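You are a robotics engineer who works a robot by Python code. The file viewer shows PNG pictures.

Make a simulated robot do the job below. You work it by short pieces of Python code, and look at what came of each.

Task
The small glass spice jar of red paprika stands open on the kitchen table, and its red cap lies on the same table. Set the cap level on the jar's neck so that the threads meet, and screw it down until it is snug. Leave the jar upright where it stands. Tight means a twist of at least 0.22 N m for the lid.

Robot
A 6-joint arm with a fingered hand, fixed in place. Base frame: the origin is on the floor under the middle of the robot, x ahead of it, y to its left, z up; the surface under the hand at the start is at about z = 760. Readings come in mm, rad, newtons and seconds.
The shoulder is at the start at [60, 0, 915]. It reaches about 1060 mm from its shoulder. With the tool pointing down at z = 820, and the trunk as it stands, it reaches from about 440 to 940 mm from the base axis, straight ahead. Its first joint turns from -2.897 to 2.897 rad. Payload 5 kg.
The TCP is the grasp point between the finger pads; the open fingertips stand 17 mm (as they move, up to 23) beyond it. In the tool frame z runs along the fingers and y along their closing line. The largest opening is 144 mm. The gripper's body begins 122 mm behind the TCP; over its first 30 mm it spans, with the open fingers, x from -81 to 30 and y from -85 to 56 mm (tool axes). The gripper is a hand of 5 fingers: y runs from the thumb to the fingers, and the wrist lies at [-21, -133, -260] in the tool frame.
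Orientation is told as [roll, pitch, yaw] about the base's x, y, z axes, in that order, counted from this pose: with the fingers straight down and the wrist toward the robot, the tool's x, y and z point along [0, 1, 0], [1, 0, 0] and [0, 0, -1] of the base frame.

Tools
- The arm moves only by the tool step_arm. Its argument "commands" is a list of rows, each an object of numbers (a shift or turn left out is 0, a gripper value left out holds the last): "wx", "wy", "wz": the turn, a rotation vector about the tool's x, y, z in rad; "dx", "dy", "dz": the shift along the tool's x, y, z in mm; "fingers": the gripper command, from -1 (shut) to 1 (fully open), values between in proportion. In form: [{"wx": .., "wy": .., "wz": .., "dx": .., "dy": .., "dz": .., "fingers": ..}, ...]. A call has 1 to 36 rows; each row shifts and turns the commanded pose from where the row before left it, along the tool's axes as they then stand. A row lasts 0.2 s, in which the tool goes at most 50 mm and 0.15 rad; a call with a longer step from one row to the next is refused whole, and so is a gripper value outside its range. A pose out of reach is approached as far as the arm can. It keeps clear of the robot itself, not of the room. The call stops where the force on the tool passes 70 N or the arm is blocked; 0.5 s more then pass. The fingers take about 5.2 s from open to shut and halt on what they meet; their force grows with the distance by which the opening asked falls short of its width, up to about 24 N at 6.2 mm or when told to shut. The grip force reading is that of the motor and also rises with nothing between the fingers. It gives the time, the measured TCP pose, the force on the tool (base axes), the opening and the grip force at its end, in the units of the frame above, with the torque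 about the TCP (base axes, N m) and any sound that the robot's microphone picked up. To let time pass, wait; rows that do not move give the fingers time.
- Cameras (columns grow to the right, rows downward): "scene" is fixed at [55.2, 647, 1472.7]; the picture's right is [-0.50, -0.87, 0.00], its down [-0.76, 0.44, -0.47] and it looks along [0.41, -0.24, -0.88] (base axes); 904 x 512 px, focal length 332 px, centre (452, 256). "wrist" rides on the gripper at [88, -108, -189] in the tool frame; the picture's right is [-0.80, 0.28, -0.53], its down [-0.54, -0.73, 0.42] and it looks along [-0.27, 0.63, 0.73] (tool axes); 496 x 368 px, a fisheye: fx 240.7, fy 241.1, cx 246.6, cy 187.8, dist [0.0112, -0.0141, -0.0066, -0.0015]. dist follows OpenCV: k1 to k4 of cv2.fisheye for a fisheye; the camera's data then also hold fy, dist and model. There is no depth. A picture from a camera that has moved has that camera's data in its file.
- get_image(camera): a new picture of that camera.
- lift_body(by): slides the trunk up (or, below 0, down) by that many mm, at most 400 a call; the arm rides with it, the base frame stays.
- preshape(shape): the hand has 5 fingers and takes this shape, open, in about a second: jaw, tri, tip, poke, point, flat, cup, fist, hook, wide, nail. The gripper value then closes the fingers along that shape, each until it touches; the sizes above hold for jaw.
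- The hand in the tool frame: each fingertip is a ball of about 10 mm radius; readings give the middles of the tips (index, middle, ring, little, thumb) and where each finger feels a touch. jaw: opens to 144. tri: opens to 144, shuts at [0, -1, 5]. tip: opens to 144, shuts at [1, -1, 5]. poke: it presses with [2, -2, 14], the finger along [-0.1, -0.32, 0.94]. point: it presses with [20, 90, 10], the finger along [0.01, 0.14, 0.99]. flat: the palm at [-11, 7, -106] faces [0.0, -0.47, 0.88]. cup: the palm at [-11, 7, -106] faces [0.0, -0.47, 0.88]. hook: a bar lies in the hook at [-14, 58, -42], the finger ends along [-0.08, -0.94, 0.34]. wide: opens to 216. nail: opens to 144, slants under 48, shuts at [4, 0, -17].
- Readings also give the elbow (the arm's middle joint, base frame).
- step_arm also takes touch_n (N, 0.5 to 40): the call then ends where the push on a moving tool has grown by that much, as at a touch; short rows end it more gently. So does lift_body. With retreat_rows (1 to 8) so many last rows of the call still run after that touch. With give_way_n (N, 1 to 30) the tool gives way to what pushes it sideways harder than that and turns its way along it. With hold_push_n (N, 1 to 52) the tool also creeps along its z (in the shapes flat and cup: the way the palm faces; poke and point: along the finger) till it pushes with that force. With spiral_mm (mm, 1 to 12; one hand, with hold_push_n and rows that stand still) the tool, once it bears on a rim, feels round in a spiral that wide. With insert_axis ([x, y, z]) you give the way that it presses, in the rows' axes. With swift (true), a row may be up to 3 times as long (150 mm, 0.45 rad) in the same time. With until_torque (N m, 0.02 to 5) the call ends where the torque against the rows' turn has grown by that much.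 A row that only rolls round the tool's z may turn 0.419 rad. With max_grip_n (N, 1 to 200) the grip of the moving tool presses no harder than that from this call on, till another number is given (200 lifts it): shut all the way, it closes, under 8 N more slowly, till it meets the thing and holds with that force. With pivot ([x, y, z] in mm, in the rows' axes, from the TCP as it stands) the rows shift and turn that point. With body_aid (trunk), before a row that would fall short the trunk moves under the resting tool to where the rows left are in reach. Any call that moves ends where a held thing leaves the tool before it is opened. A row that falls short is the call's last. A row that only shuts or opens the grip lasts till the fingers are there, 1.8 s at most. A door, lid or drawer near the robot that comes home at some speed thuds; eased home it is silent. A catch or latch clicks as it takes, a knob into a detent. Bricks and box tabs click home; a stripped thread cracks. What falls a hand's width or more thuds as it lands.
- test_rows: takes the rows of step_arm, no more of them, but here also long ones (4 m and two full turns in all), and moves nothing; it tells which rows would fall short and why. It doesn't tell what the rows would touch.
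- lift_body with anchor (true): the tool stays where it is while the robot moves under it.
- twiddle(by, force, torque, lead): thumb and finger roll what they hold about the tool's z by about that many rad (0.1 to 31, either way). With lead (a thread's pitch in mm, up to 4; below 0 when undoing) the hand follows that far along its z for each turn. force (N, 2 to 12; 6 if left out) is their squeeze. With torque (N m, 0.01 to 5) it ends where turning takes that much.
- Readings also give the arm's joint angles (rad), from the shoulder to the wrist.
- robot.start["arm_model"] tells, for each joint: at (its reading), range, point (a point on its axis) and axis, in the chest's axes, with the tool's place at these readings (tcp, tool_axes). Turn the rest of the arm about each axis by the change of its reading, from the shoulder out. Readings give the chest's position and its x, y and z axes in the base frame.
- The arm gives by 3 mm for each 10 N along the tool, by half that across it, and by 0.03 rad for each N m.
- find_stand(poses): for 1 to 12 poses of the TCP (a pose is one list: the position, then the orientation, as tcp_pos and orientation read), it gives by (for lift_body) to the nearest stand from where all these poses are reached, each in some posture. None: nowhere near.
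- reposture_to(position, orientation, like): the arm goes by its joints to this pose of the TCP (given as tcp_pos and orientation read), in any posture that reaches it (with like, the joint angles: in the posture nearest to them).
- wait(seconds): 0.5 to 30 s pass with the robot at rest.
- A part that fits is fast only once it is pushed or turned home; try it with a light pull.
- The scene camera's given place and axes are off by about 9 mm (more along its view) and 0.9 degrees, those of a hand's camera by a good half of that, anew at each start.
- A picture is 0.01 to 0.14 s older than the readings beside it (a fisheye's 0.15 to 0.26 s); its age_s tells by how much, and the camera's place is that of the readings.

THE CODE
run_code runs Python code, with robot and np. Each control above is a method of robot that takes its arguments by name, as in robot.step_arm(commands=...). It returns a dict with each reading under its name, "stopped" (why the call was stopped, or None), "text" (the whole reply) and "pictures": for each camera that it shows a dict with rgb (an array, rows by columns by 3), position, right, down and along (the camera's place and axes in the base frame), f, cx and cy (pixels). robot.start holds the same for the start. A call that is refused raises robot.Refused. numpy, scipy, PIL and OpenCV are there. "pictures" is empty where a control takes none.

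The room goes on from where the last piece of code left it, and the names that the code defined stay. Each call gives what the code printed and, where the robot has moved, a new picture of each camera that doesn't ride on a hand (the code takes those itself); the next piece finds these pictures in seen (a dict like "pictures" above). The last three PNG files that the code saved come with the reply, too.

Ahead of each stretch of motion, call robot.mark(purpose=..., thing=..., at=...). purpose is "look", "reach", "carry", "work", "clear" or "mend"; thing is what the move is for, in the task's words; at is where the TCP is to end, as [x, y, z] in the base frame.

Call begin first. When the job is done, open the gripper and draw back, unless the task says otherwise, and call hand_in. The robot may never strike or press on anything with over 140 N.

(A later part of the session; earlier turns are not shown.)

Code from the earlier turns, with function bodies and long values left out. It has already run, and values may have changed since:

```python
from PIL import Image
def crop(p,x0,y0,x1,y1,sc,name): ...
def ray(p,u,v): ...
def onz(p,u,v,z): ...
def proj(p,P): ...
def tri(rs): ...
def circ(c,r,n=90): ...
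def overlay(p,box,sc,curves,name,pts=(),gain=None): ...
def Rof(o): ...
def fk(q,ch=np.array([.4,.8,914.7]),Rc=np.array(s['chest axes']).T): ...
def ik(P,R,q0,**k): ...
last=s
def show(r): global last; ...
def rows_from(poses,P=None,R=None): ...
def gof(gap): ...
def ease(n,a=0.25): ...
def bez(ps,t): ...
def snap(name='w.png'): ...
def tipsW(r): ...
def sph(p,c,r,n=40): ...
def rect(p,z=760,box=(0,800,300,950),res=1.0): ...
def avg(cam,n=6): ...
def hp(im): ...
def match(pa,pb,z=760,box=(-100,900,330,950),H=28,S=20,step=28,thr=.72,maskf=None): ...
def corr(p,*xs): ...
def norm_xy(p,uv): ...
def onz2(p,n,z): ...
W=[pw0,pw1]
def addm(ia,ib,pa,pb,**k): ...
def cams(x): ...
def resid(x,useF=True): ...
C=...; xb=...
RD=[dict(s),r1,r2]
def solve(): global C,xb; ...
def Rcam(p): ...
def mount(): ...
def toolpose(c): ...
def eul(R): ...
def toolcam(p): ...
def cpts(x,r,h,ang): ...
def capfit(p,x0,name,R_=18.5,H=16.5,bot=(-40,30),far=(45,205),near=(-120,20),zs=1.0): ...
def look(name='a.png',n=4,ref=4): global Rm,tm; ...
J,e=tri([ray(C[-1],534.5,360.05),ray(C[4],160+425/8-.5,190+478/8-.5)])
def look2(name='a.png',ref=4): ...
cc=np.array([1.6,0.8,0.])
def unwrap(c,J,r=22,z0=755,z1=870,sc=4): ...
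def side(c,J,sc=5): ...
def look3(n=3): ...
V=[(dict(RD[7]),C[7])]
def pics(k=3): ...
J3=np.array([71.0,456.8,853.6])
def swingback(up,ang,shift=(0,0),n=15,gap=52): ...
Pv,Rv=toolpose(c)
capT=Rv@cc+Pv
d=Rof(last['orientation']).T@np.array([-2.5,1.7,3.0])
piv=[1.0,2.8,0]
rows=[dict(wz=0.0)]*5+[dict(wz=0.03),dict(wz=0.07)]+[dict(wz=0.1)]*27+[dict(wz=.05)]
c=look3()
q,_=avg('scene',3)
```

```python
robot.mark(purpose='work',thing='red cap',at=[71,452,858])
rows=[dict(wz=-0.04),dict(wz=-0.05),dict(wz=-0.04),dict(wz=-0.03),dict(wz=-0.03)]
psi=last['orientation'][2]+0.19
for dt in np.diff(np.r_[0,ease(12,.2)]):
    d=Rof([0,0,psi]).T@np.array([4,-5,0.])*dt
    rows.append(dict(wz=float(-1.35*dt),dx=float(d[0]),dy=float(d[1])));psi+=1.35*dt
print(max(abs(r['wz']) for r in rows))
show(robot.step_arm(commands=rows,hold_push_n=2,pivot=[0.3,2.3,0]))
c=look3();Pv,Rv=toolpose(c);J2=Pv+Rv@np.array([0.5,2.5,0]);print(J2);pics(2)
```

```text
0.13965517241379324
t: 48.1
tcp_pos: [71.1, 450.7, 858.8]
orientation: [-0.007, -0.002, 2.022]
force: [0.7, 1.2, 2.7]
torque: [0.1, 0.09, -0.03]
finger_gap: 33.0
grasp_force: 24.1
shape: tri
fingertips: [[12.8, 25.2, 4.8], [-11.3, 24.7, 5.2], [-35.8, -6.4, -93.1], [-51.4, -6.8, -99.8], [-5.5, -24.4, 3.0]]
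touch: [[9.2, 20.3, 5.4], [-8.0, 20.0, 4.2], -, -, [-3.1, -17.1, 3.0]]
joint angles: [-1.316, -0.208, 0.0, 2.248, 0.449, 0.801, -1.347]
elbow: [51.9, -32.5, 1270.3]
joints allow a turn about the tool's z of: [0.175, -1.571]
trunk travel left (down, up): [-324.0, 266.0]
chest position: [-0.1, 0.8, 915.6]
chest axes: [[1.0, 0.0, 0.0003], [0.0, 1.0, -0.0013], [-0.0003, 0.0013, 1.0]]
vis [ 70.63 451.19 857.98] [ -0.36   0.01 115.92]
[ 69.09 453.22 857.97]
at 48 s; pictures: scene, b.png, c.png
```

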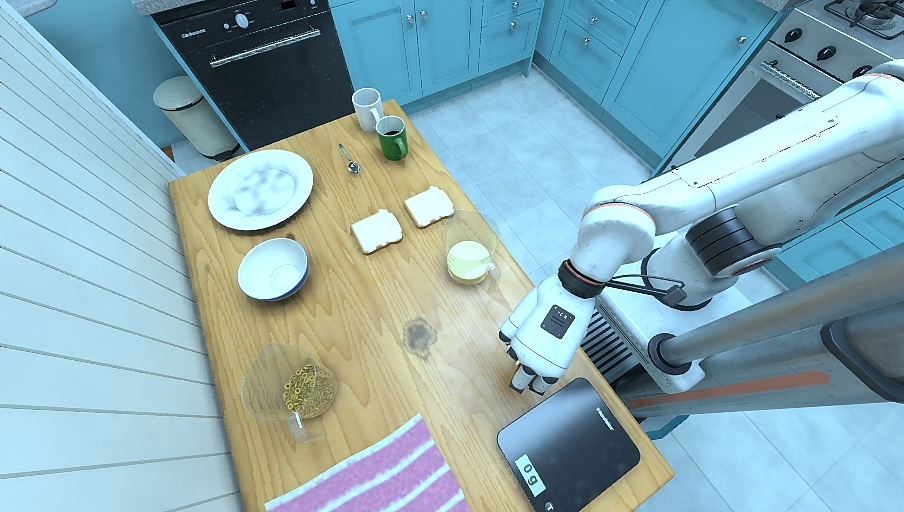

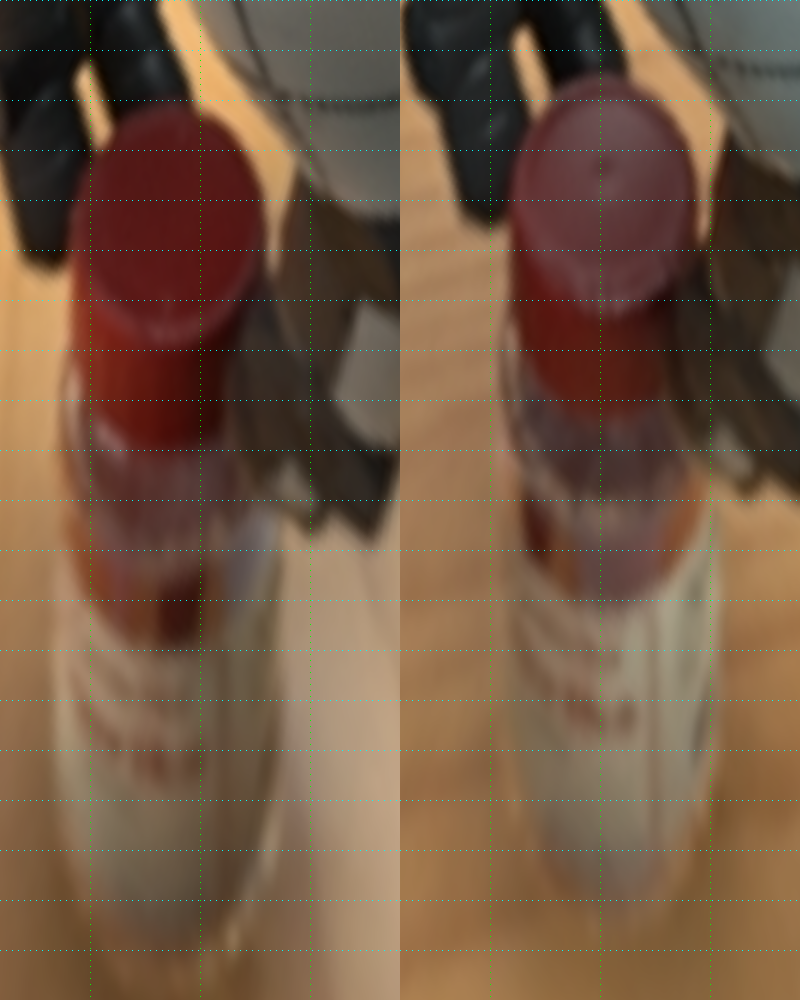

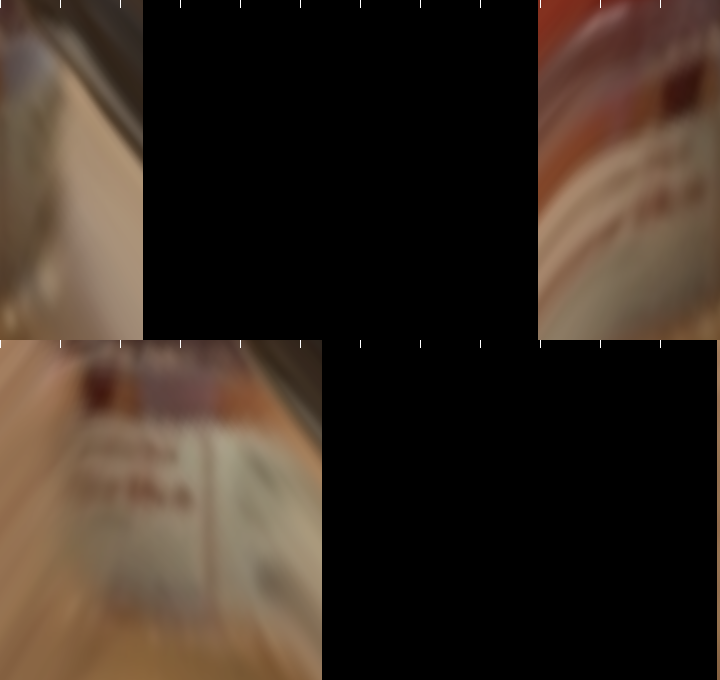

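```python
robot.mark(purpose='work',thing='red cap',at=[70,451,855])
rows=[dict(wz=0.0)]*6+[dict(wz=0.04)]+[dict(wz=0.07)]*10
show(robot.step_arm(commands=rows,hold_push_n=40,pivot=[0.0,2.3,0],until_torque=0.38))
c=look3();Pv,Rv=toolpose(c);J2=Pv+Rv@np.array([-0.5,2.5,0]);print(J2);pics(2)
crop(c,168,193,278,293,9,'a.png')
```

```text
t: 52.0
tcp_pos: [68.7, 453.1, 839.7]
orientation: [0.002, -0.015, 1.292]
force: [0.0, -5.9, 38.5]
torque: [-0.06, -0.09, 0.19]
finger_gap: 32.5
grasp_force: 23.9
shape: tri
fingertips: [[13.9, 24.7, 4.5], [-11.9, 22.3, 4.0], [-35.8, -6.4, -93.1], [-51.4, -6.8, -99.8], [-11.7, -22.0, 2.4]]
touch: [[10.2, 18.9, 6.5], [-7.9, 18.5, 10.1], -, -, [-7.8, -16.4, 3.8]]
joint angles: [-1.595, -0.279, 0.0, 2.368, -0.569, 0.524, 0.506]
elbow: [62.6, -61.6, 1264.4]
joints allow a turn about the tool's z of: [0.873, 0.0]
trunk travel left (down, up): [-324.0, 266.0]
chest position: [-0.6, -1.0, 915.7]
chest axes: [[1.0, 0.0, 0.0006], [0.0, 1.0, 0.0006], [-0.0006, -0.0006, 1.0]]
vis [ 69.65 453.31 839.5 ] [-0.07 -0.97 73.85]
[ 70.82 455.57 839.54]
at 52 s; pictures: scene, b.png, c.png, a.png
```

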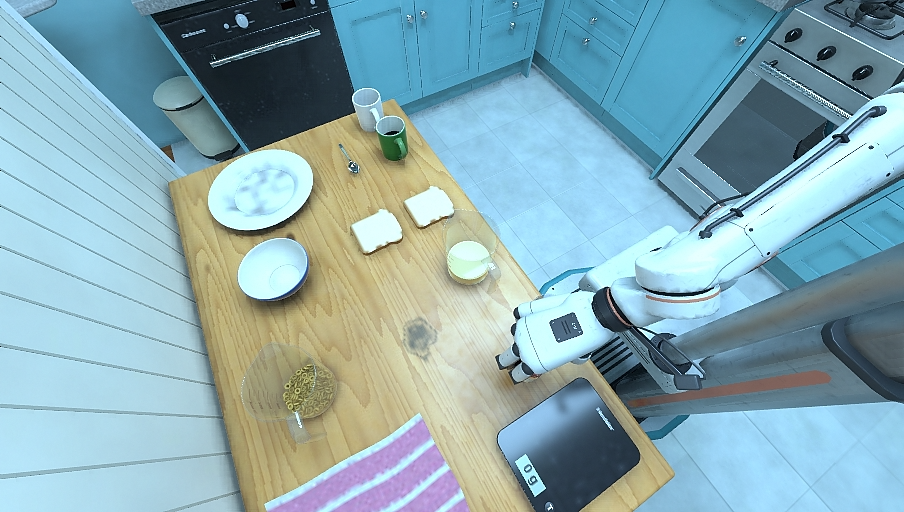

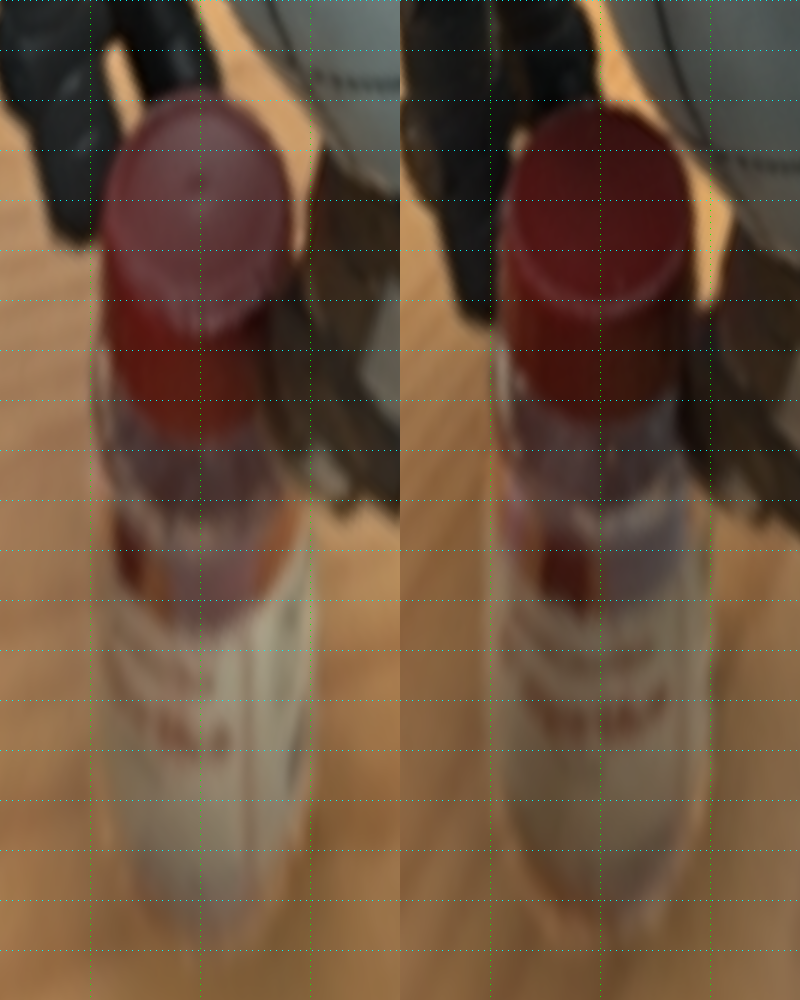

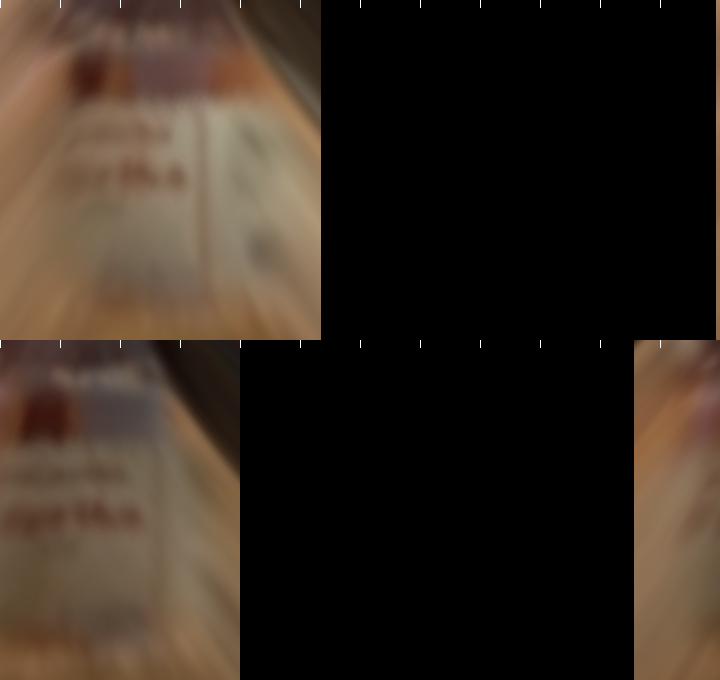

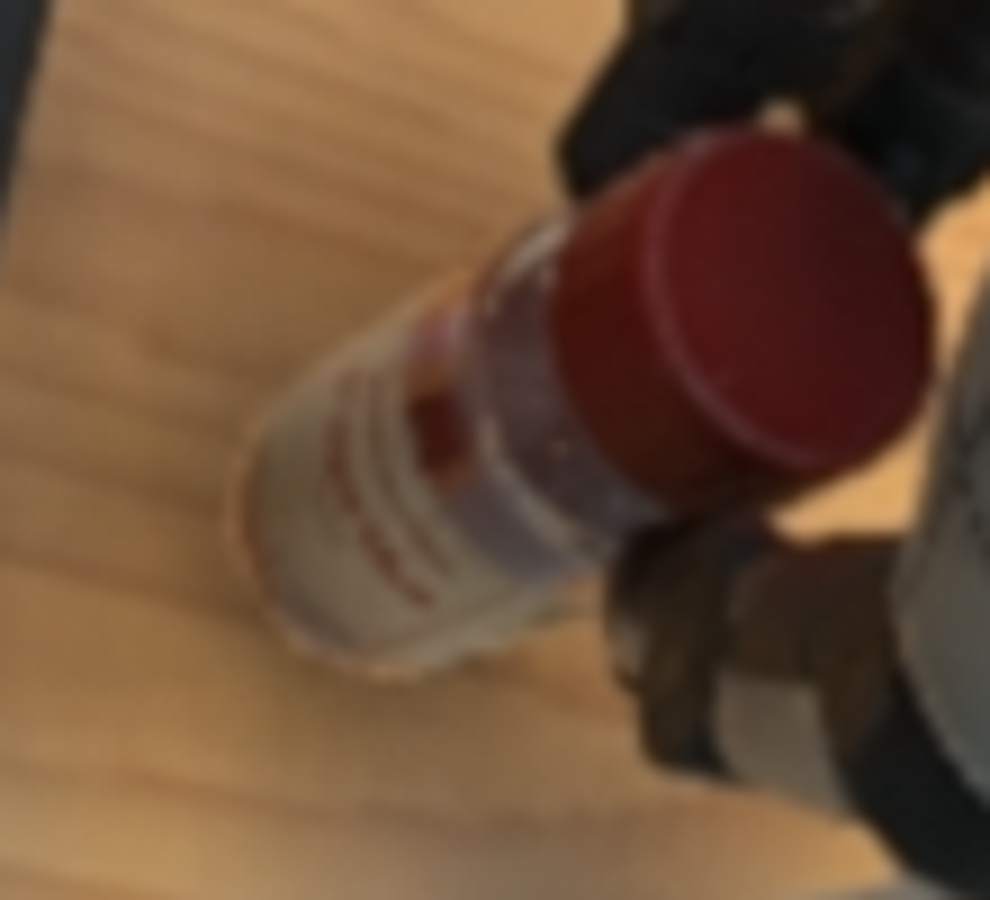

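```python
def edge_fit(c,Jg,zl,ztop,name=None,arcL=(-35,35)):
    im=c['rgb'].astype(float);x=np.array([Jg[0],Jg[1],ztop],float)
    a0=np.arctan2(*(c['position'][:2]-Jg[:2])[::-1])
    def pts(x,r,z,a): return np.stack([x[0]+r*np.cos(a),x[1]+r*np.sin(a),np.full(len(a),z)],1)
    return a0
ims=[]
cands=[(C[5],J),(V[1][1],np.array([71.3,455.0])),(V[2][1],np.array([70.3,457.0])),(V[5][1],np.array([66.5,460.5])),(V[7][1],np.array([70.8,455.6]))]
def hgt(c,Jx,row,r):
    D=np.linalg.norm(c['position'][:2]-Jx[:2]);za=900-row/5
    return za+(c['position'][2]-za)*r/D
for c_,Jx in cands:
    im=side(c_,Jx);ims.append(im[:,60:340])
    print(c_['position'],np.linalg.norm(c_['position'][:2]-Jx[:2]))
Image.fromarray(np.hstack(ims)).save('b.png')
```

```text
[ 198.11  388.82 1067.72] 140.62173528327097
[ 114.94  321.99 1054.62] 139.98353358239964
[ -68.26  478.62 1051.83] 140.23748087277423
[ -75.92  478.61 1045.83] 143.56629280296954
[ -43.49  365.29 1028.22] 145.66056113518226
at 52 s; pictures: b.png
```

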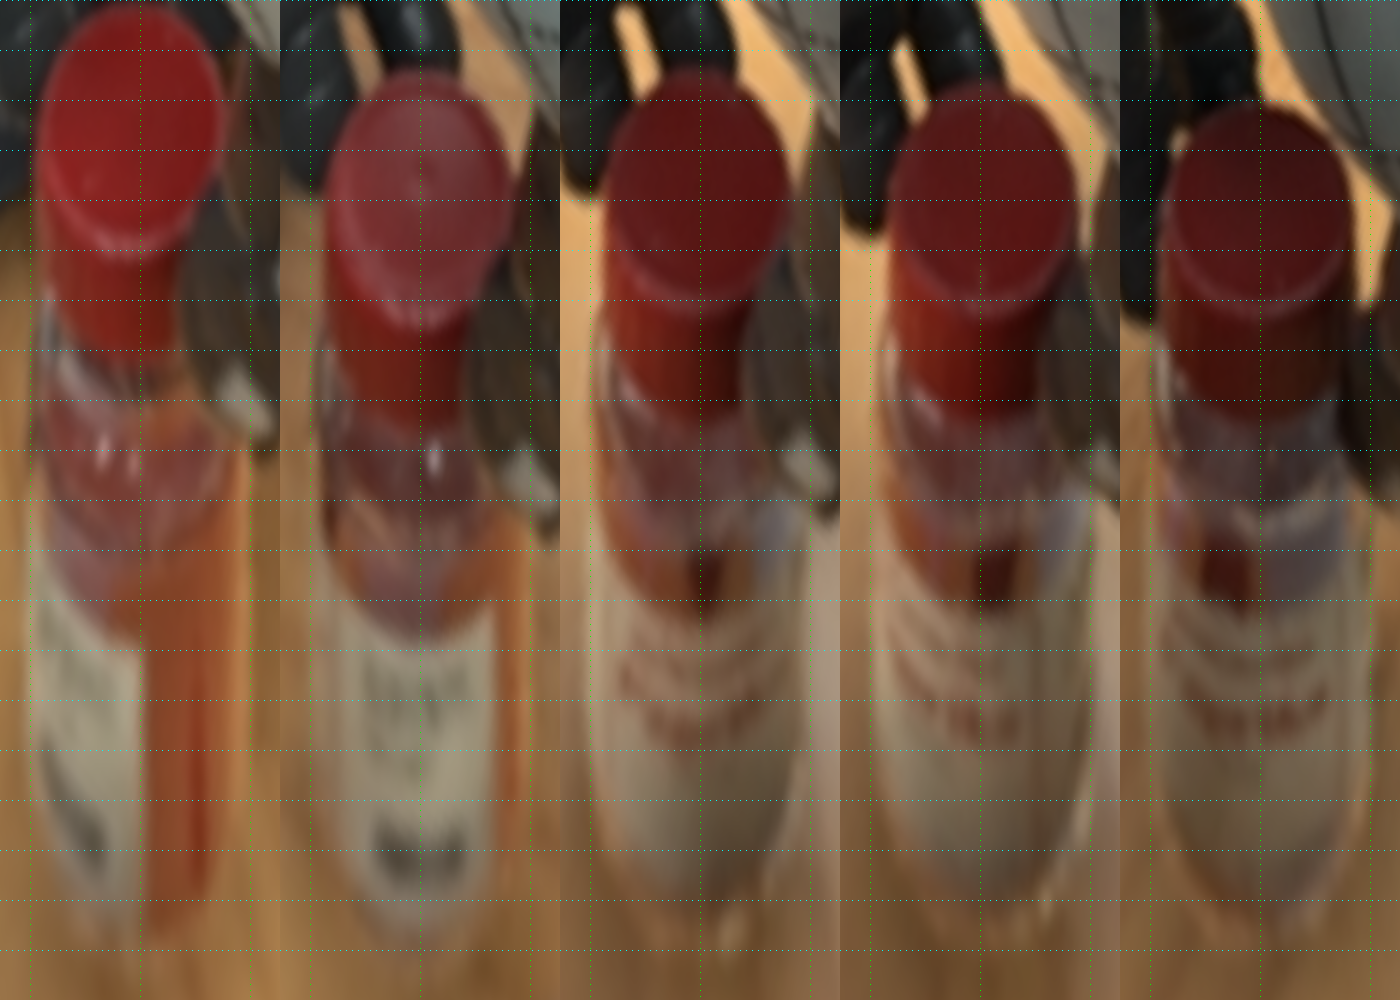

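```python
robot.mark(purpose='mend',thing='red cap',at=[73,455,871])
rows=[dict(wz=w_) for w_ in (-.02,-.03,-.03,-.04,-.05,-.07,-.09,-.09,-.05)]
show(robot.step_arm(commands=rows,hold_push_n=1.5,pivot=[1.5,1.0,0]))
c=look3();Pv,Rv=toolpose(c);J2=Pv+Rv@np.array([1.0,1.5,0]);print(J2);pics(2)
```

```text
t: 54.3
tcp_pos: [70.8, 450.9, 843.0]
orientation: [-0.007, -0.003, 1.754]
force: [1.3, 0.4, 1.3]
torque: [0.07, -0.05, -0.02]
finger_gap: 31.0
grasp_force: 17.1
shape: tri
fingertips: [[14.7, 26.1, 5.3], [-13.1, 23.8, 4.0], [-35.8, -6.4, -93.1], [-51.4, -6.8, -99.8], [-8.0, -21.7, 1.7]]
touch: [[10.6, 20.3, 6.7], [-7.8, 19.4, 13.4], -, -, [-6.1, -13.7, 5.2]]
joint angles: [-1.403, -0.257, 0.0, 2.334, 0.307, 0.562, -0.836]
elbow: [51.8, -51.6, 1267.8]
joints allow a turn about the tool's z of: [0.0, -1.745]
trunk travel left (down, up): [-324.0, 266.0]
chest position: [0.6, 0.6, 915.0]
chest axes: [[1.0, 0.0, 0.0003], [0.0, 1.0, -0.0012], [-0.0003, 0.0012, 1.0]]
vis [ 70.77 450.89 842.89] [ -0.51  -0.15 100.45]
[ 69.52 452.18 842.89]
at 54 s; pictures: scene, b.png, c.png
```

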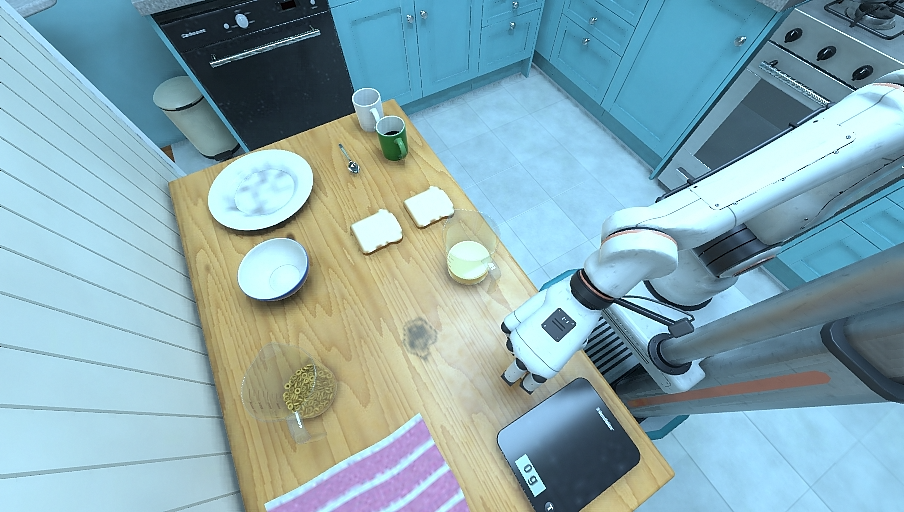

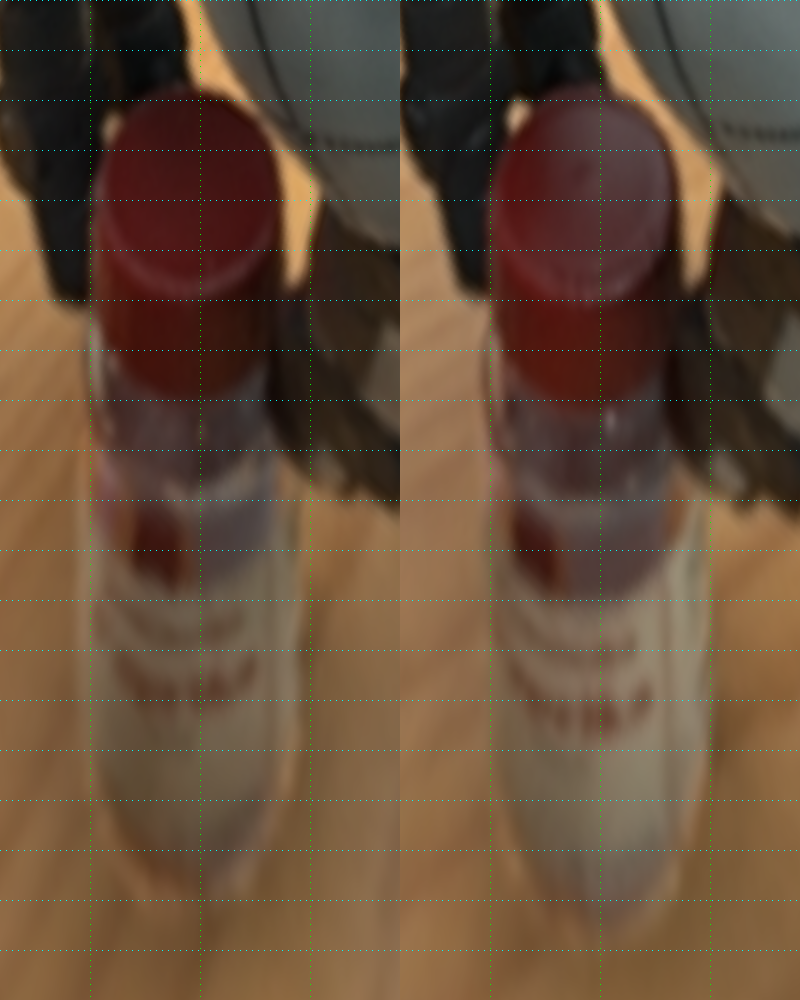

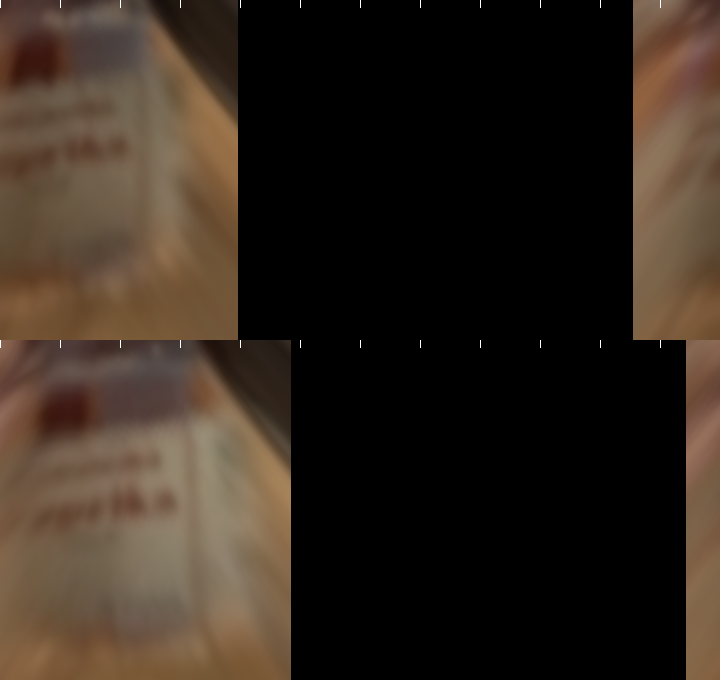

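```python
P=np.array(last['tcp_pos']);o=np.array(last['orientation'])
poses=[(P,Rof(o),gof(50))]
for t in ease(10,.25):
    poses.append((P+np.array([1.2*t,2.0*t,28.0*min(1,1.6*t)]),Rof([o[0]*(1-.5*t),o[1]*(1-.5*t),o[2]+(np.radians(172)-o[2])*t]),None))
rows=rows_from(poses);rows[0]=dict(fingers=gof(50))
print(max(np.linalg.norm([r.get(k,0) for k in('wx','wy','wz')]) for r in rows))
if max(abs(r.get('wz',0)) for r in rows)>.148:
    poses=poses[:1]
    for t in ease(12,.25):
        poses.append((P+np.array([1.2*t,2.0*t,28.0*min(1,1.6*t)]),Rof([o[0]*(1-.5*t),o[1]*(1-.5*t),o[2]+(np.radians(172)-o[2])*t]),None))
    rows=rows_from(poses);rows[0]=dict(fingers=gof(50))
show(robot.step_arm(commands=rows))
i=look();c=C[i];V.append((dict(last),c));Pv,Rv=toolpose(c);print(Pv,np.degrees(eul(Rv)))
J2=np.array([69.5,453,862]);pics(2)
overlay(c,(168,193,278,293),10,[circ(J2,18.5),circ(J2-[0,0,17],18.5),circ([J2[0],J2[1],760],22),circ([J2[0],J2[1],816.9],22)],'a.png')
```

```text
0.164208119959095
t: 58.2
tcp_pos: [72.3, 453.0, 868.2]
orientation: [-0.002, -0.01, 3.001]
force: [0.0, 0.9, 0.5]
torque: [-0.01, 0.01, 0.02]
finger_gap: 51.5
grasp_force: 0.0
shape: tri
fingertips: [[13.2, 34.5, 4.6], [-12.6, 35.1, 4.3], [-35.0, -9.7, -78.4], [-52.6, -12.5, -87.7], [0.3, -35.8, 3.8]]
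joint angles: [-1.251, 0.134, 0.0, 1.857, 0.187, 1.6, -2.447]
elbow: [88.3, 81.9, 1259.9]
joints allow a turn about the tool's z of: [1.222, -0.524]
trunk travel left (down, up): [-324.0, 266.0]
chest position: [-0.6, 2.4, 914.6]
chest axes: [[1.0, 0.0, 0.0001], [0.0, 1.0, -0.0017], [-0.0001, 0.0017, 1.0]]
34 28
[ 8.36 -2.72 -6.93 -5.43  0.52  1.33  1.07  4.01 -3.85  1.89  3.63 -7.95  0.13]
[[-0.6  -0.25  0.27  0.41  0.11 -0.74]
 [-0.48  1.44  0.65 -1.34 -1.01 -1.  ]
 [ 0.39 -0.57 -1.74  1.59  0.07  0.55]
 [ 0.13 -0.55  0.56  0.08 -1.07 -0.9 ]
 [ 0.62 -0.31  1.08  0.78  1.84 -0.66]
 [ 0.87 -0.38  0.07  0.86 -0.65 -0.11]
 [ 0.06  0.37  0.15  0.35 -0.5  -0.56]
 [-0.01  0.34  0.11  0.3  -0.32 -0.47]
 [-0.94  0.06 -1.21 -2.92  1.75  3.44]]
0.5552009184093617
[ 74.78 451.5  869.55] [ -0.14  -0.46 171.68]
at 58 s; pictures: scene, b.png, c.png, a.png
```

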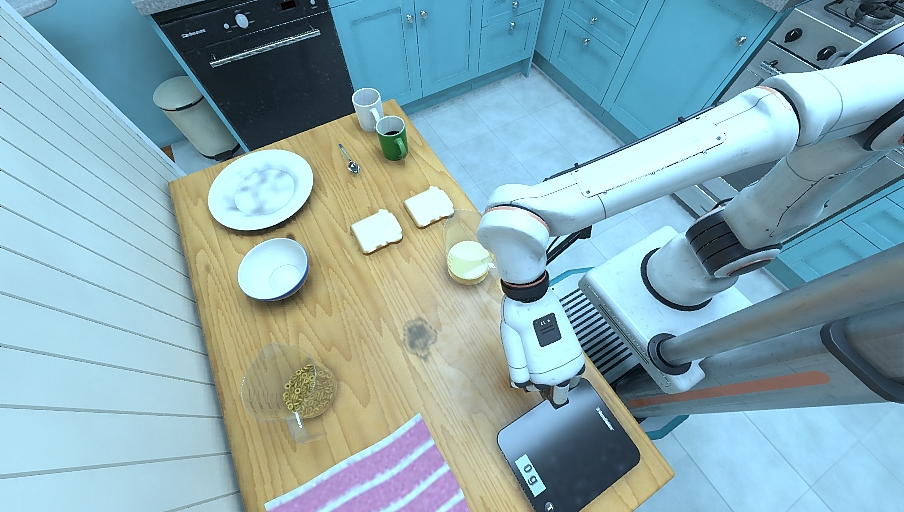

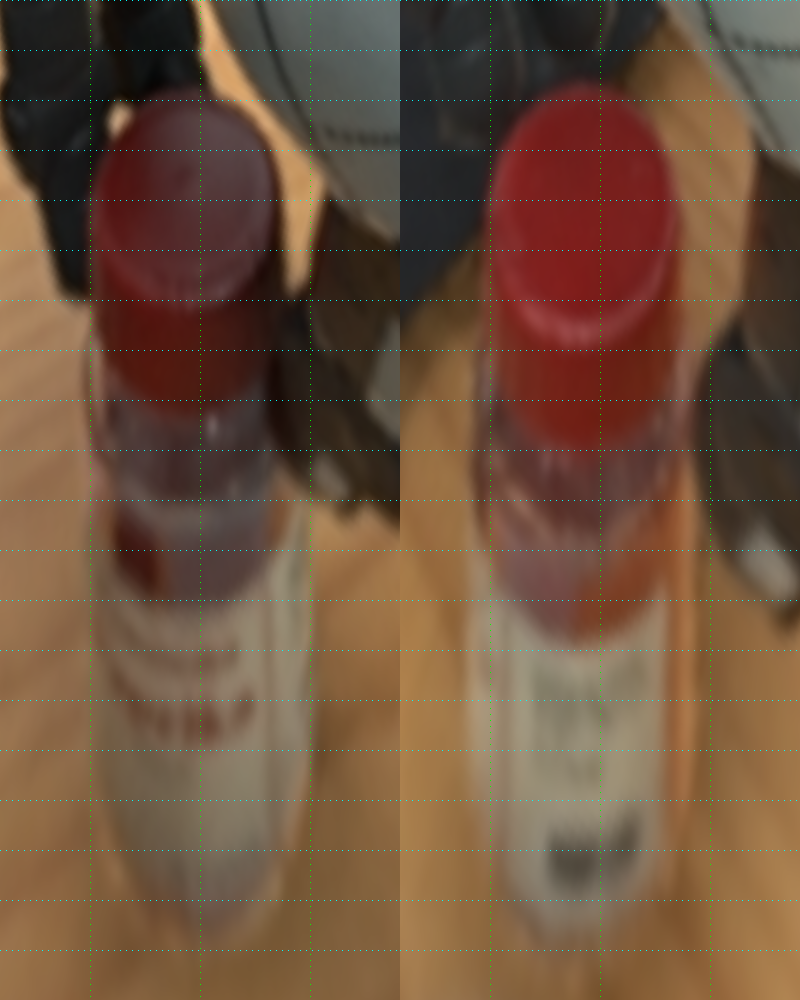

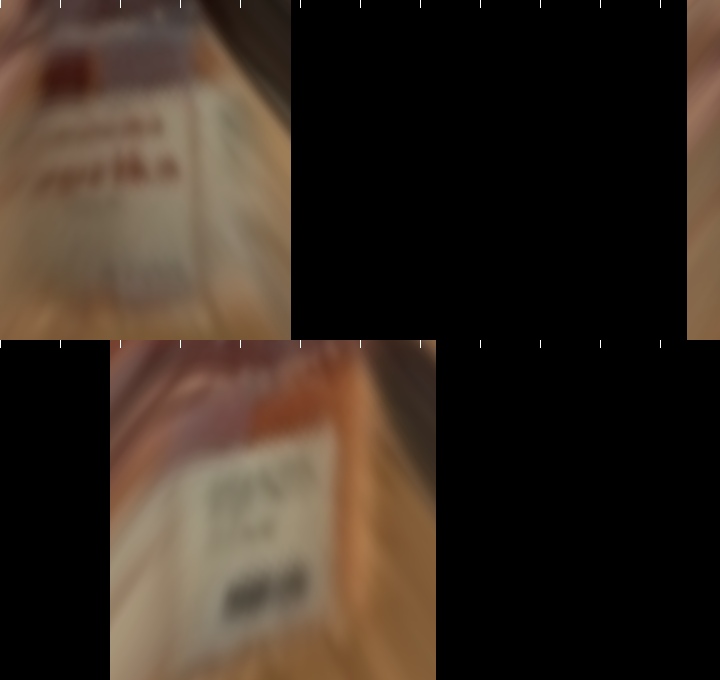

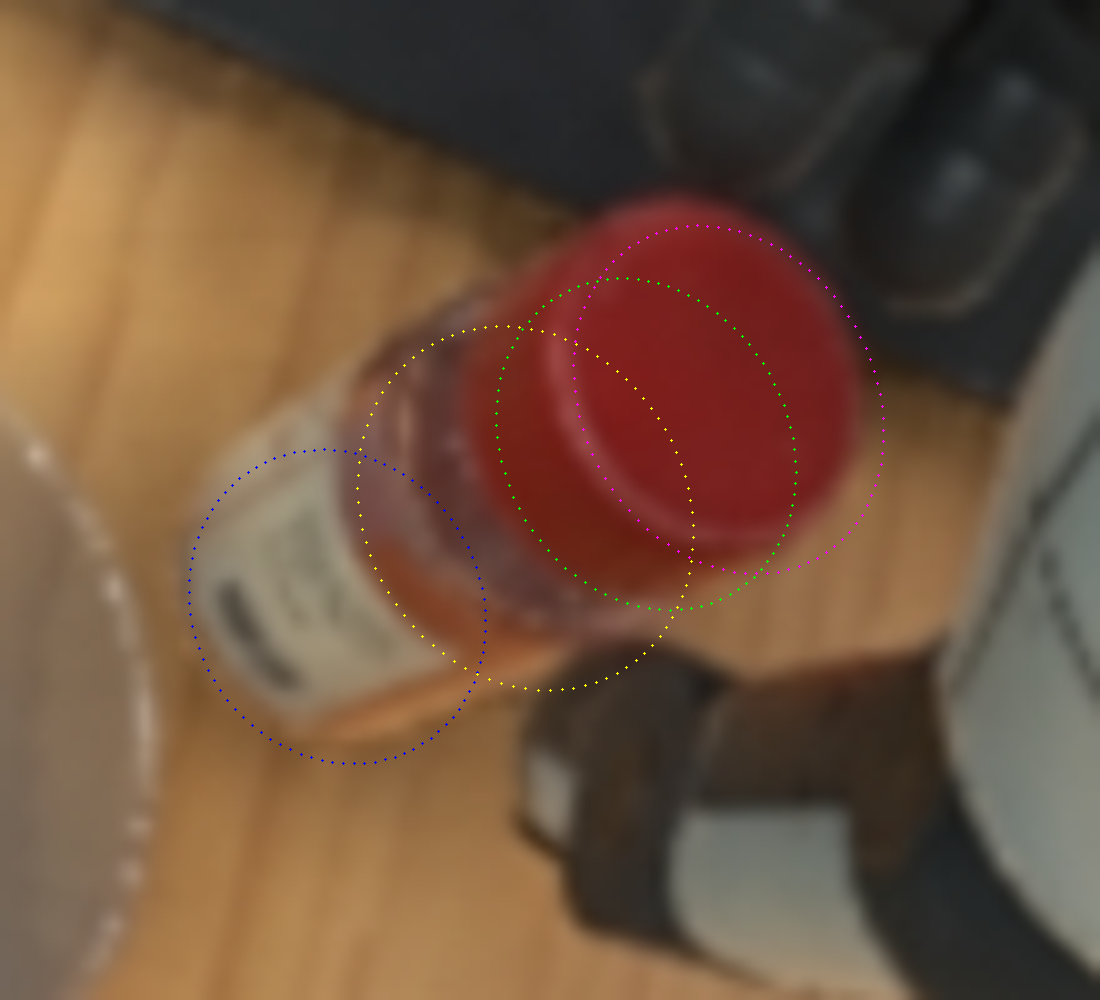

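```python
for r,c_ in [(RD[4],C[4]),(RD[5],C[5])]+V:
    Pf,Rf,_=fk(np.array(r['joint angles']),np.array(r['chest position']),np.array(r['chest axes']).T)
    print(round(np.degrees(r['orientation'][2])),r['force'][2],r['tcp_pos'],toolpose(c_)[0],Pf)
craw=corr(W[-1],xb[6:12]);print(toolpose(craw)[0])
for c_ in (c,craw):
    Pv,Rv=toolpose(c_);T=onz(c_,168+70.3-.45,193+37.3-.45,862);print(T,Rv.T@(T-Pv))
```

```text
-170 0.2 [70.2, 451.7, 918.9] [ 70.77 453.85 918.34] [ 70.55 452.79 920.28]
-170 0.3 [72.2, 453.9, 875.7] [ 73.15 453.07 876.68] [ 72.5  452.86 877.51]
-170 0.4 [72.3, 455.6, 866.7] [ 73.41 454.3  865.56] [ 72.49 454.12 867.12]
144 11.3 [72.8, 454.9, 864.4] [ 73.46 455.52 863.28] [ 72.56 452.79 864.4 ]
26 19.7 [71.0, 454.4, 862.2] [ 70.69 455.48 861.25] [ 71.12 451.46 861.95]
-169 -0.2 [71.1, 457.2, 857.5] [ 71.36 456.57 856.73] [ 72.06 455.49 859.38]
-169 -0.3 [69.1, 460.4, 860.6] [ 69.93 458.6  860.01] [ 70.08 457.34 862.75]
28 28.2 [63.5, 457.3, 856.1] [ 63.98 459.97 855.45] [ 63.3  459.09 856.69]
116 2.7 [71.1, 450.7, 858.8] [ 70.63 451.19 857.98] [ 71.1  448.81 859.35]
74 38.5 [68.7, 453.1, 839.7] [ 69.65 453.31 839.5 ] [ 69.12 451.56 840.27]
100 1.3 [70.8, 450.9, 843.0] [ 70.77 450.89 842.89] [ 71.02 449.26 842.92]
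172 0.5 [72.3, 453.0, 868.2] [ 74.78 451.5  869.55] [ 72.04 452.66 869.13]
[ 73.3  452.21 869.27]
[ 68.5  449.02 862.  ] [3.38 5.79 7.59]
[ 67.18 449.56 862.  ] [3.5  5.62 7.3 ]
at 58 s; pictures: none, as the robot has not moved
```

```python
rows=[dict(dx=1.6,dy=1.3,dz=-1.3,fingers=gof(g_)) for g_ in (46,42)]+[dict(fingers=-1)]
show(robot.step_arm(commands=rows,max_grip_n=10))
c=look3();Pv,Rv=toolpose(c);J2=np.array([67.3,449.5,862]);pics(2)
crop(c,168,193,278,293,9,'a.png')
```

```text
t: 60.3
tcp_pos: [69.1, 449.3, 871.9]
orientation: [0.002, -0.008, 2.999]
force: [-1.0, 0.2, 0.7]
torque: [-0.02, -0.01, -0.02]
finger_gap: 30.9
grasp_force: 9.9
shape: tri
fingertips: [[11.9, 26.1, 4.8], [-12.7, 25.9, 4.6], [-35.1, -9.8, -85.8], [-51.7, -9.8, -94.8], [0.4, -25.4, 3.7]]
touch: [[11.0, 18.8, 7.9], [-8.4, 19.2, 8.1], -, -, [1.1, -17.2, 8.3]]
joint angles: [-1.257, 0.124, 0.0, 1.864, 0.187, 1.604, -2.438]
elbow: [83.3, 77.1, 1262.8]
joints allow a turn about the tool's z of: [1.222, -0.524]
trunk travel left (down, up): [-324.0, 266.0]
chest position: [-0.7, 2.2, 914.6]
chest axes: [[1.0, 0.0, 0.0002], [0.0, 1.0, -0.0016], [-0.0002, 0.0016, 1.0]]
vis [ 70.5  450.06 872.79] [  0.03  -0.53 171.66]
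at 60 s; pictures: scene, b.png, c.png, a.png
```

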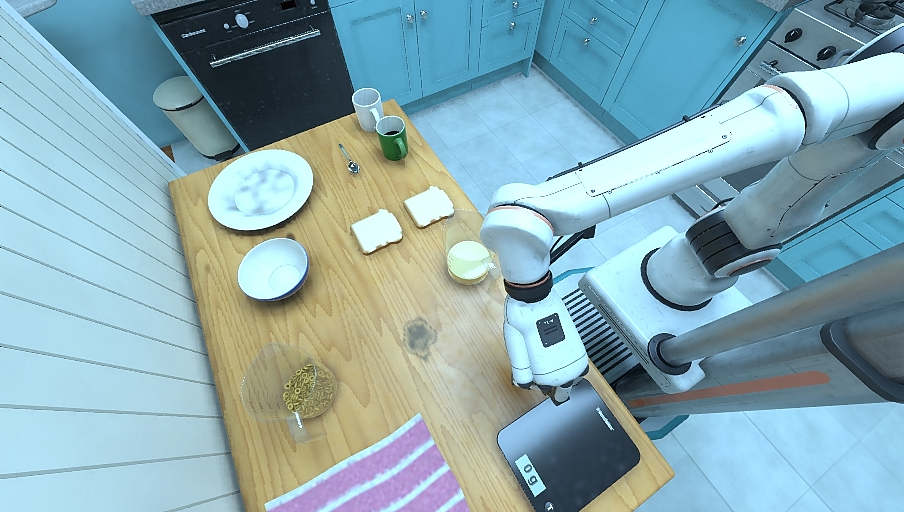

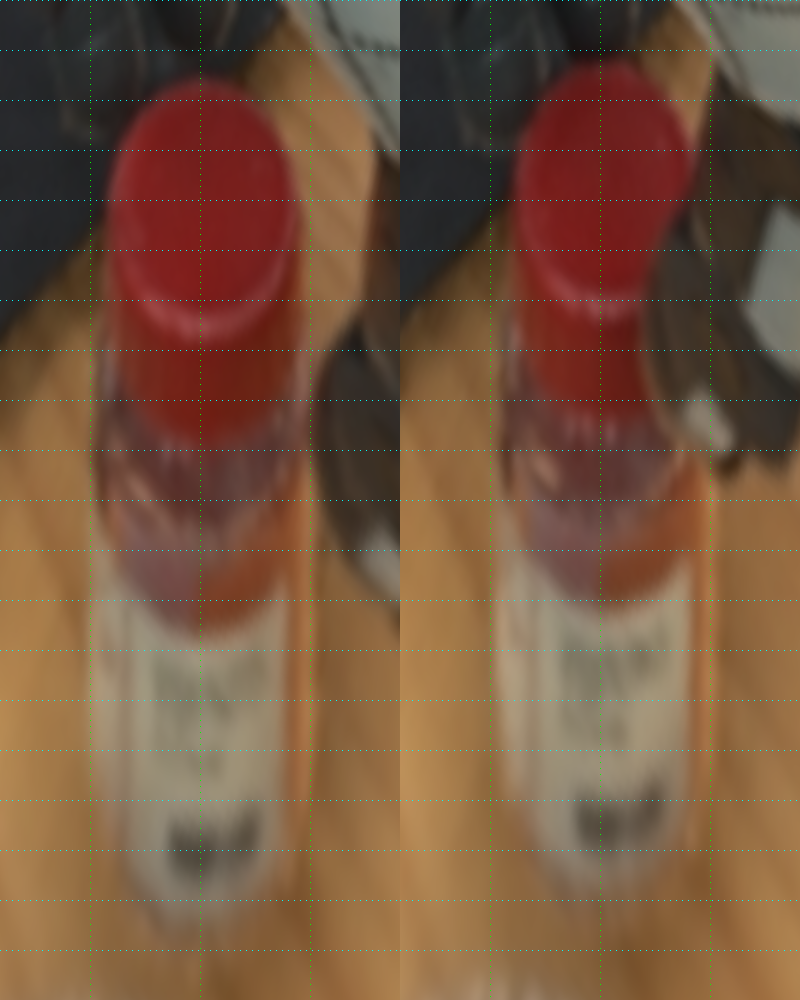

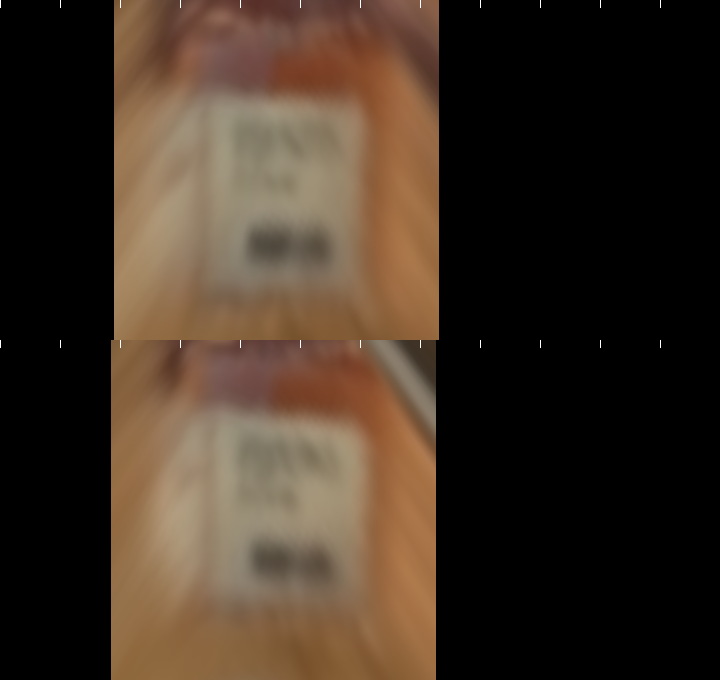

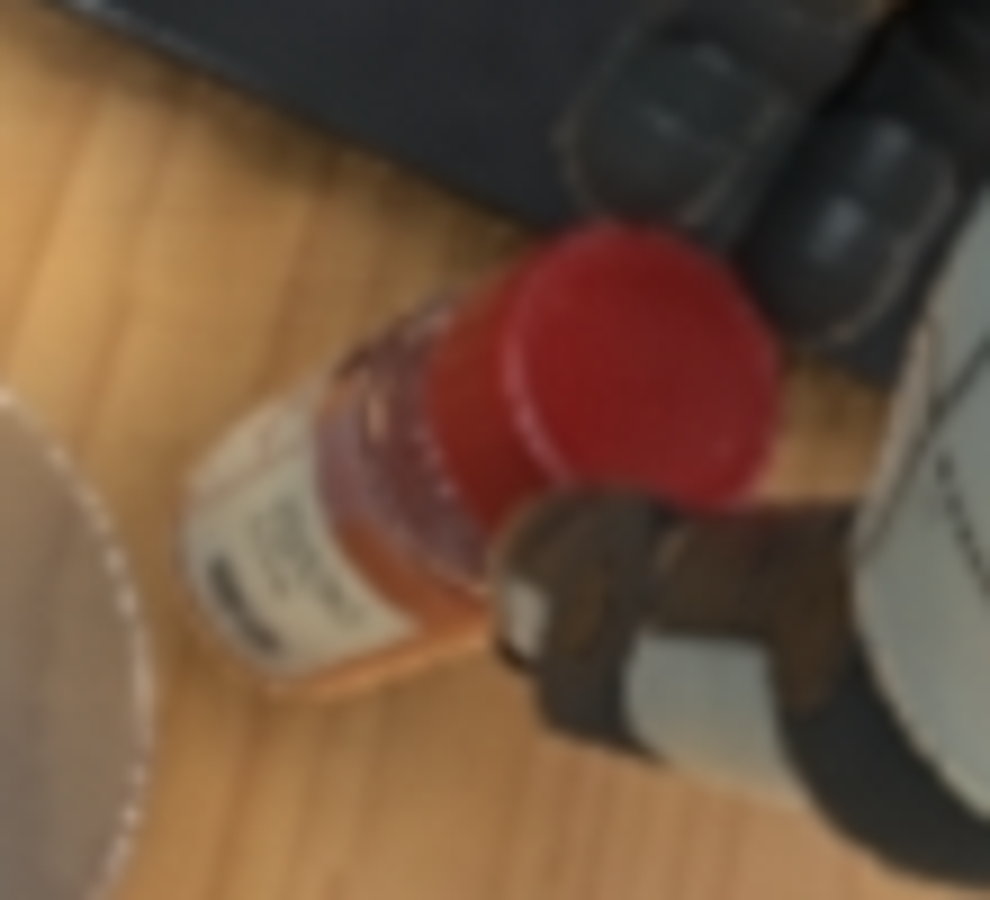

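```python
robot.mark(purpose='work',thing='red cap',at=[69,449,868])
show(robot.step_arm(commands=[dict(fingers=-1,wz=0.0)]*4,max_grip_n=200,hold_push_n=36))
c=look3();pics(2)
```

```text
t: 61.4
tcp_pos: [67.2, 450.5, 866.5]
orientation: [-0.003, -0.015, 2.996]
force: [3.2, -3.2, 31.4]
mean force: [1.83, -0.74, 20.13]
torque: [-0.08, 0.1, 0.0]
finger_gap: 31.7
grasp_force: 24.0
shape: tri
fingertips: [[12.5, 24.0, 4.7], [-11.5, 23.6, 4.1], [-35.3, -6.4, -92.8], [-51.6, -8.2, -99.8], [-0.1, -26.0, 4.5]]
touch: [[10.1, 19.7, 6.4], [-7.7, 17.8, 5.0], -, -, [1.9, -18.1, 3.7]]
joint angles: [-1.257, 0.131, 0.0, 1.871, 0.202, 1.587, -2.442]
elbow: [86.8, 80.5, 1261.0]
joints allow a turn about the tool's z of: [1.222, -0.524]
trunk travel left (down, up): [-324.0, 266.0]
chest position: [-0.1, 0.7, 916.2]
chest axes: [[1.0, -0.0001, 0.0002], [0.0001, 1.0, -0.0003], [-0.0002, 0.0003, 1.0]]
vis [ 69.74 450.4  865.74] [ -0.25  -0.81 171.54]
at 61 s; pictures: scene, b.png, c.png
```

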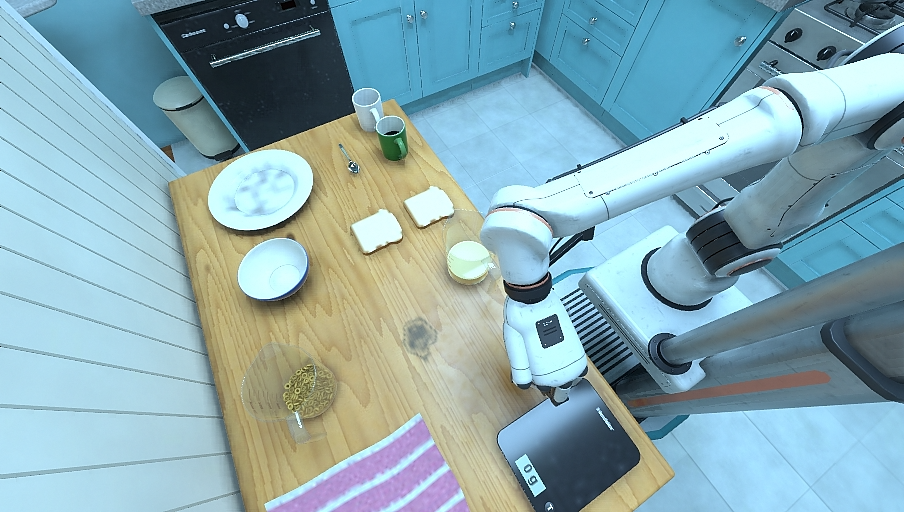

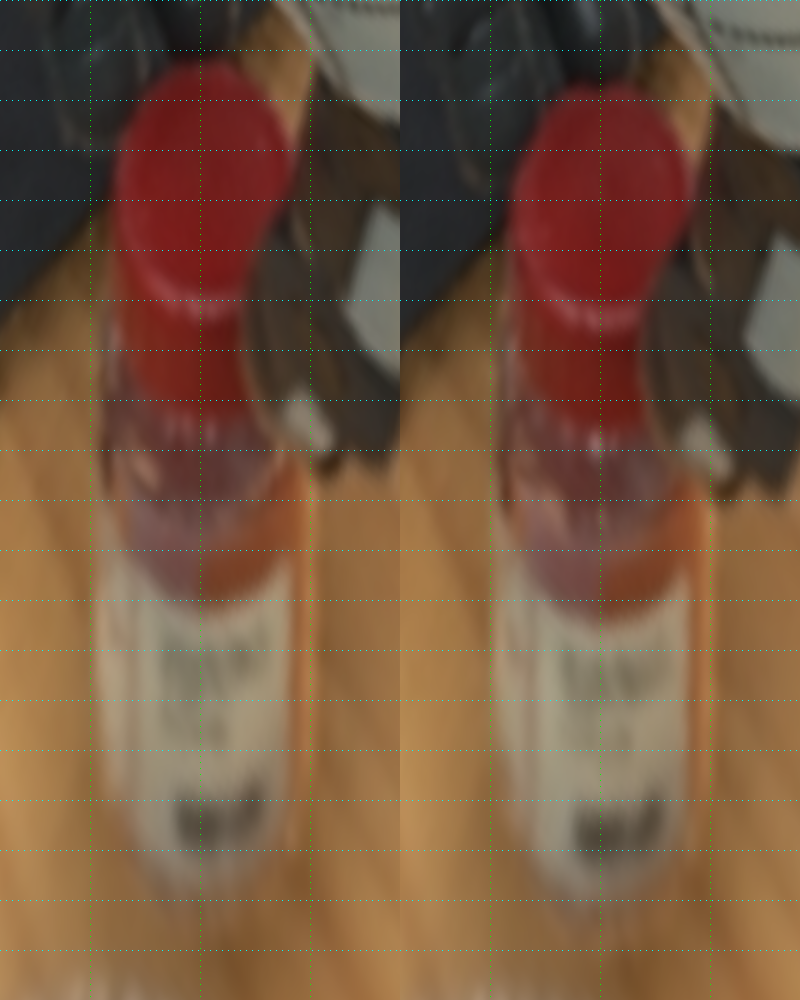

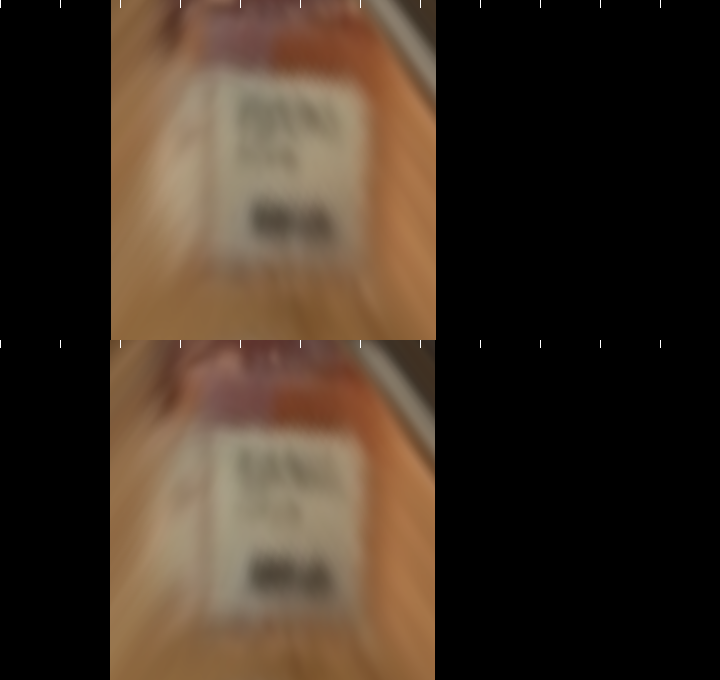

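```python
d=Rof(last['orientation']).T@np.array([0.9,-0.9,0])
rows=[dict(wz=0.04,dx=float(d[0]),dy=float(d[1]))]+[dict(wz=0.08)]*6
show(robot.step_arm(commands=rows,hold_push_n=33,pivot=[1.0,1.0,0],until_torque=0.38))
c=look3();pics(2)
```

```text
t: 63.3
tcp_pos: [67.0, 451.0, 866.1]
orientation: [0.003, -0.015, 2.484]
force: [-2.5, -1.2, 30.8]
torque: [0.05, 0.15, 0.22]
finger_gap: 31.5
grasp_force: 23.7
shape: tri
fingertips: [[12.7, 23.7, 4.9], [-11.9, 25.5, 5.0], [-35.3, -6.4, -92.8], [-51.6, -8.2, -99.8], [-3.7, -25.7, 3.1]]
touch: [[10.4, 19.3, 5.7], [-9.0, 19.1, 5.1], -, -, [-3.3, -17.3, 3.9]]
joint angles: [-1.244, -0.054, 0.0, 2.082, 0.426, 1.196, -1.944]
elbow: [66.7, 18.6, 1270.5]
joints allow a turn about the tool's z of: [0.698, -1.047]
trunk travel left (down, up): [-324.0, 266.0]
chest position: [-0.6, 0.7, 915.9]
chest axes: [[1.0, 0.0001, 0.0006], [-0.0001, 1.0, -0.0002], [-0.0006, 0.0002, 1.0]]
vis [ 67.37 450.1  866.03] [  0.18  -0.92 142.03]
at 63 s; pictures: scene, b.png, c.png
```

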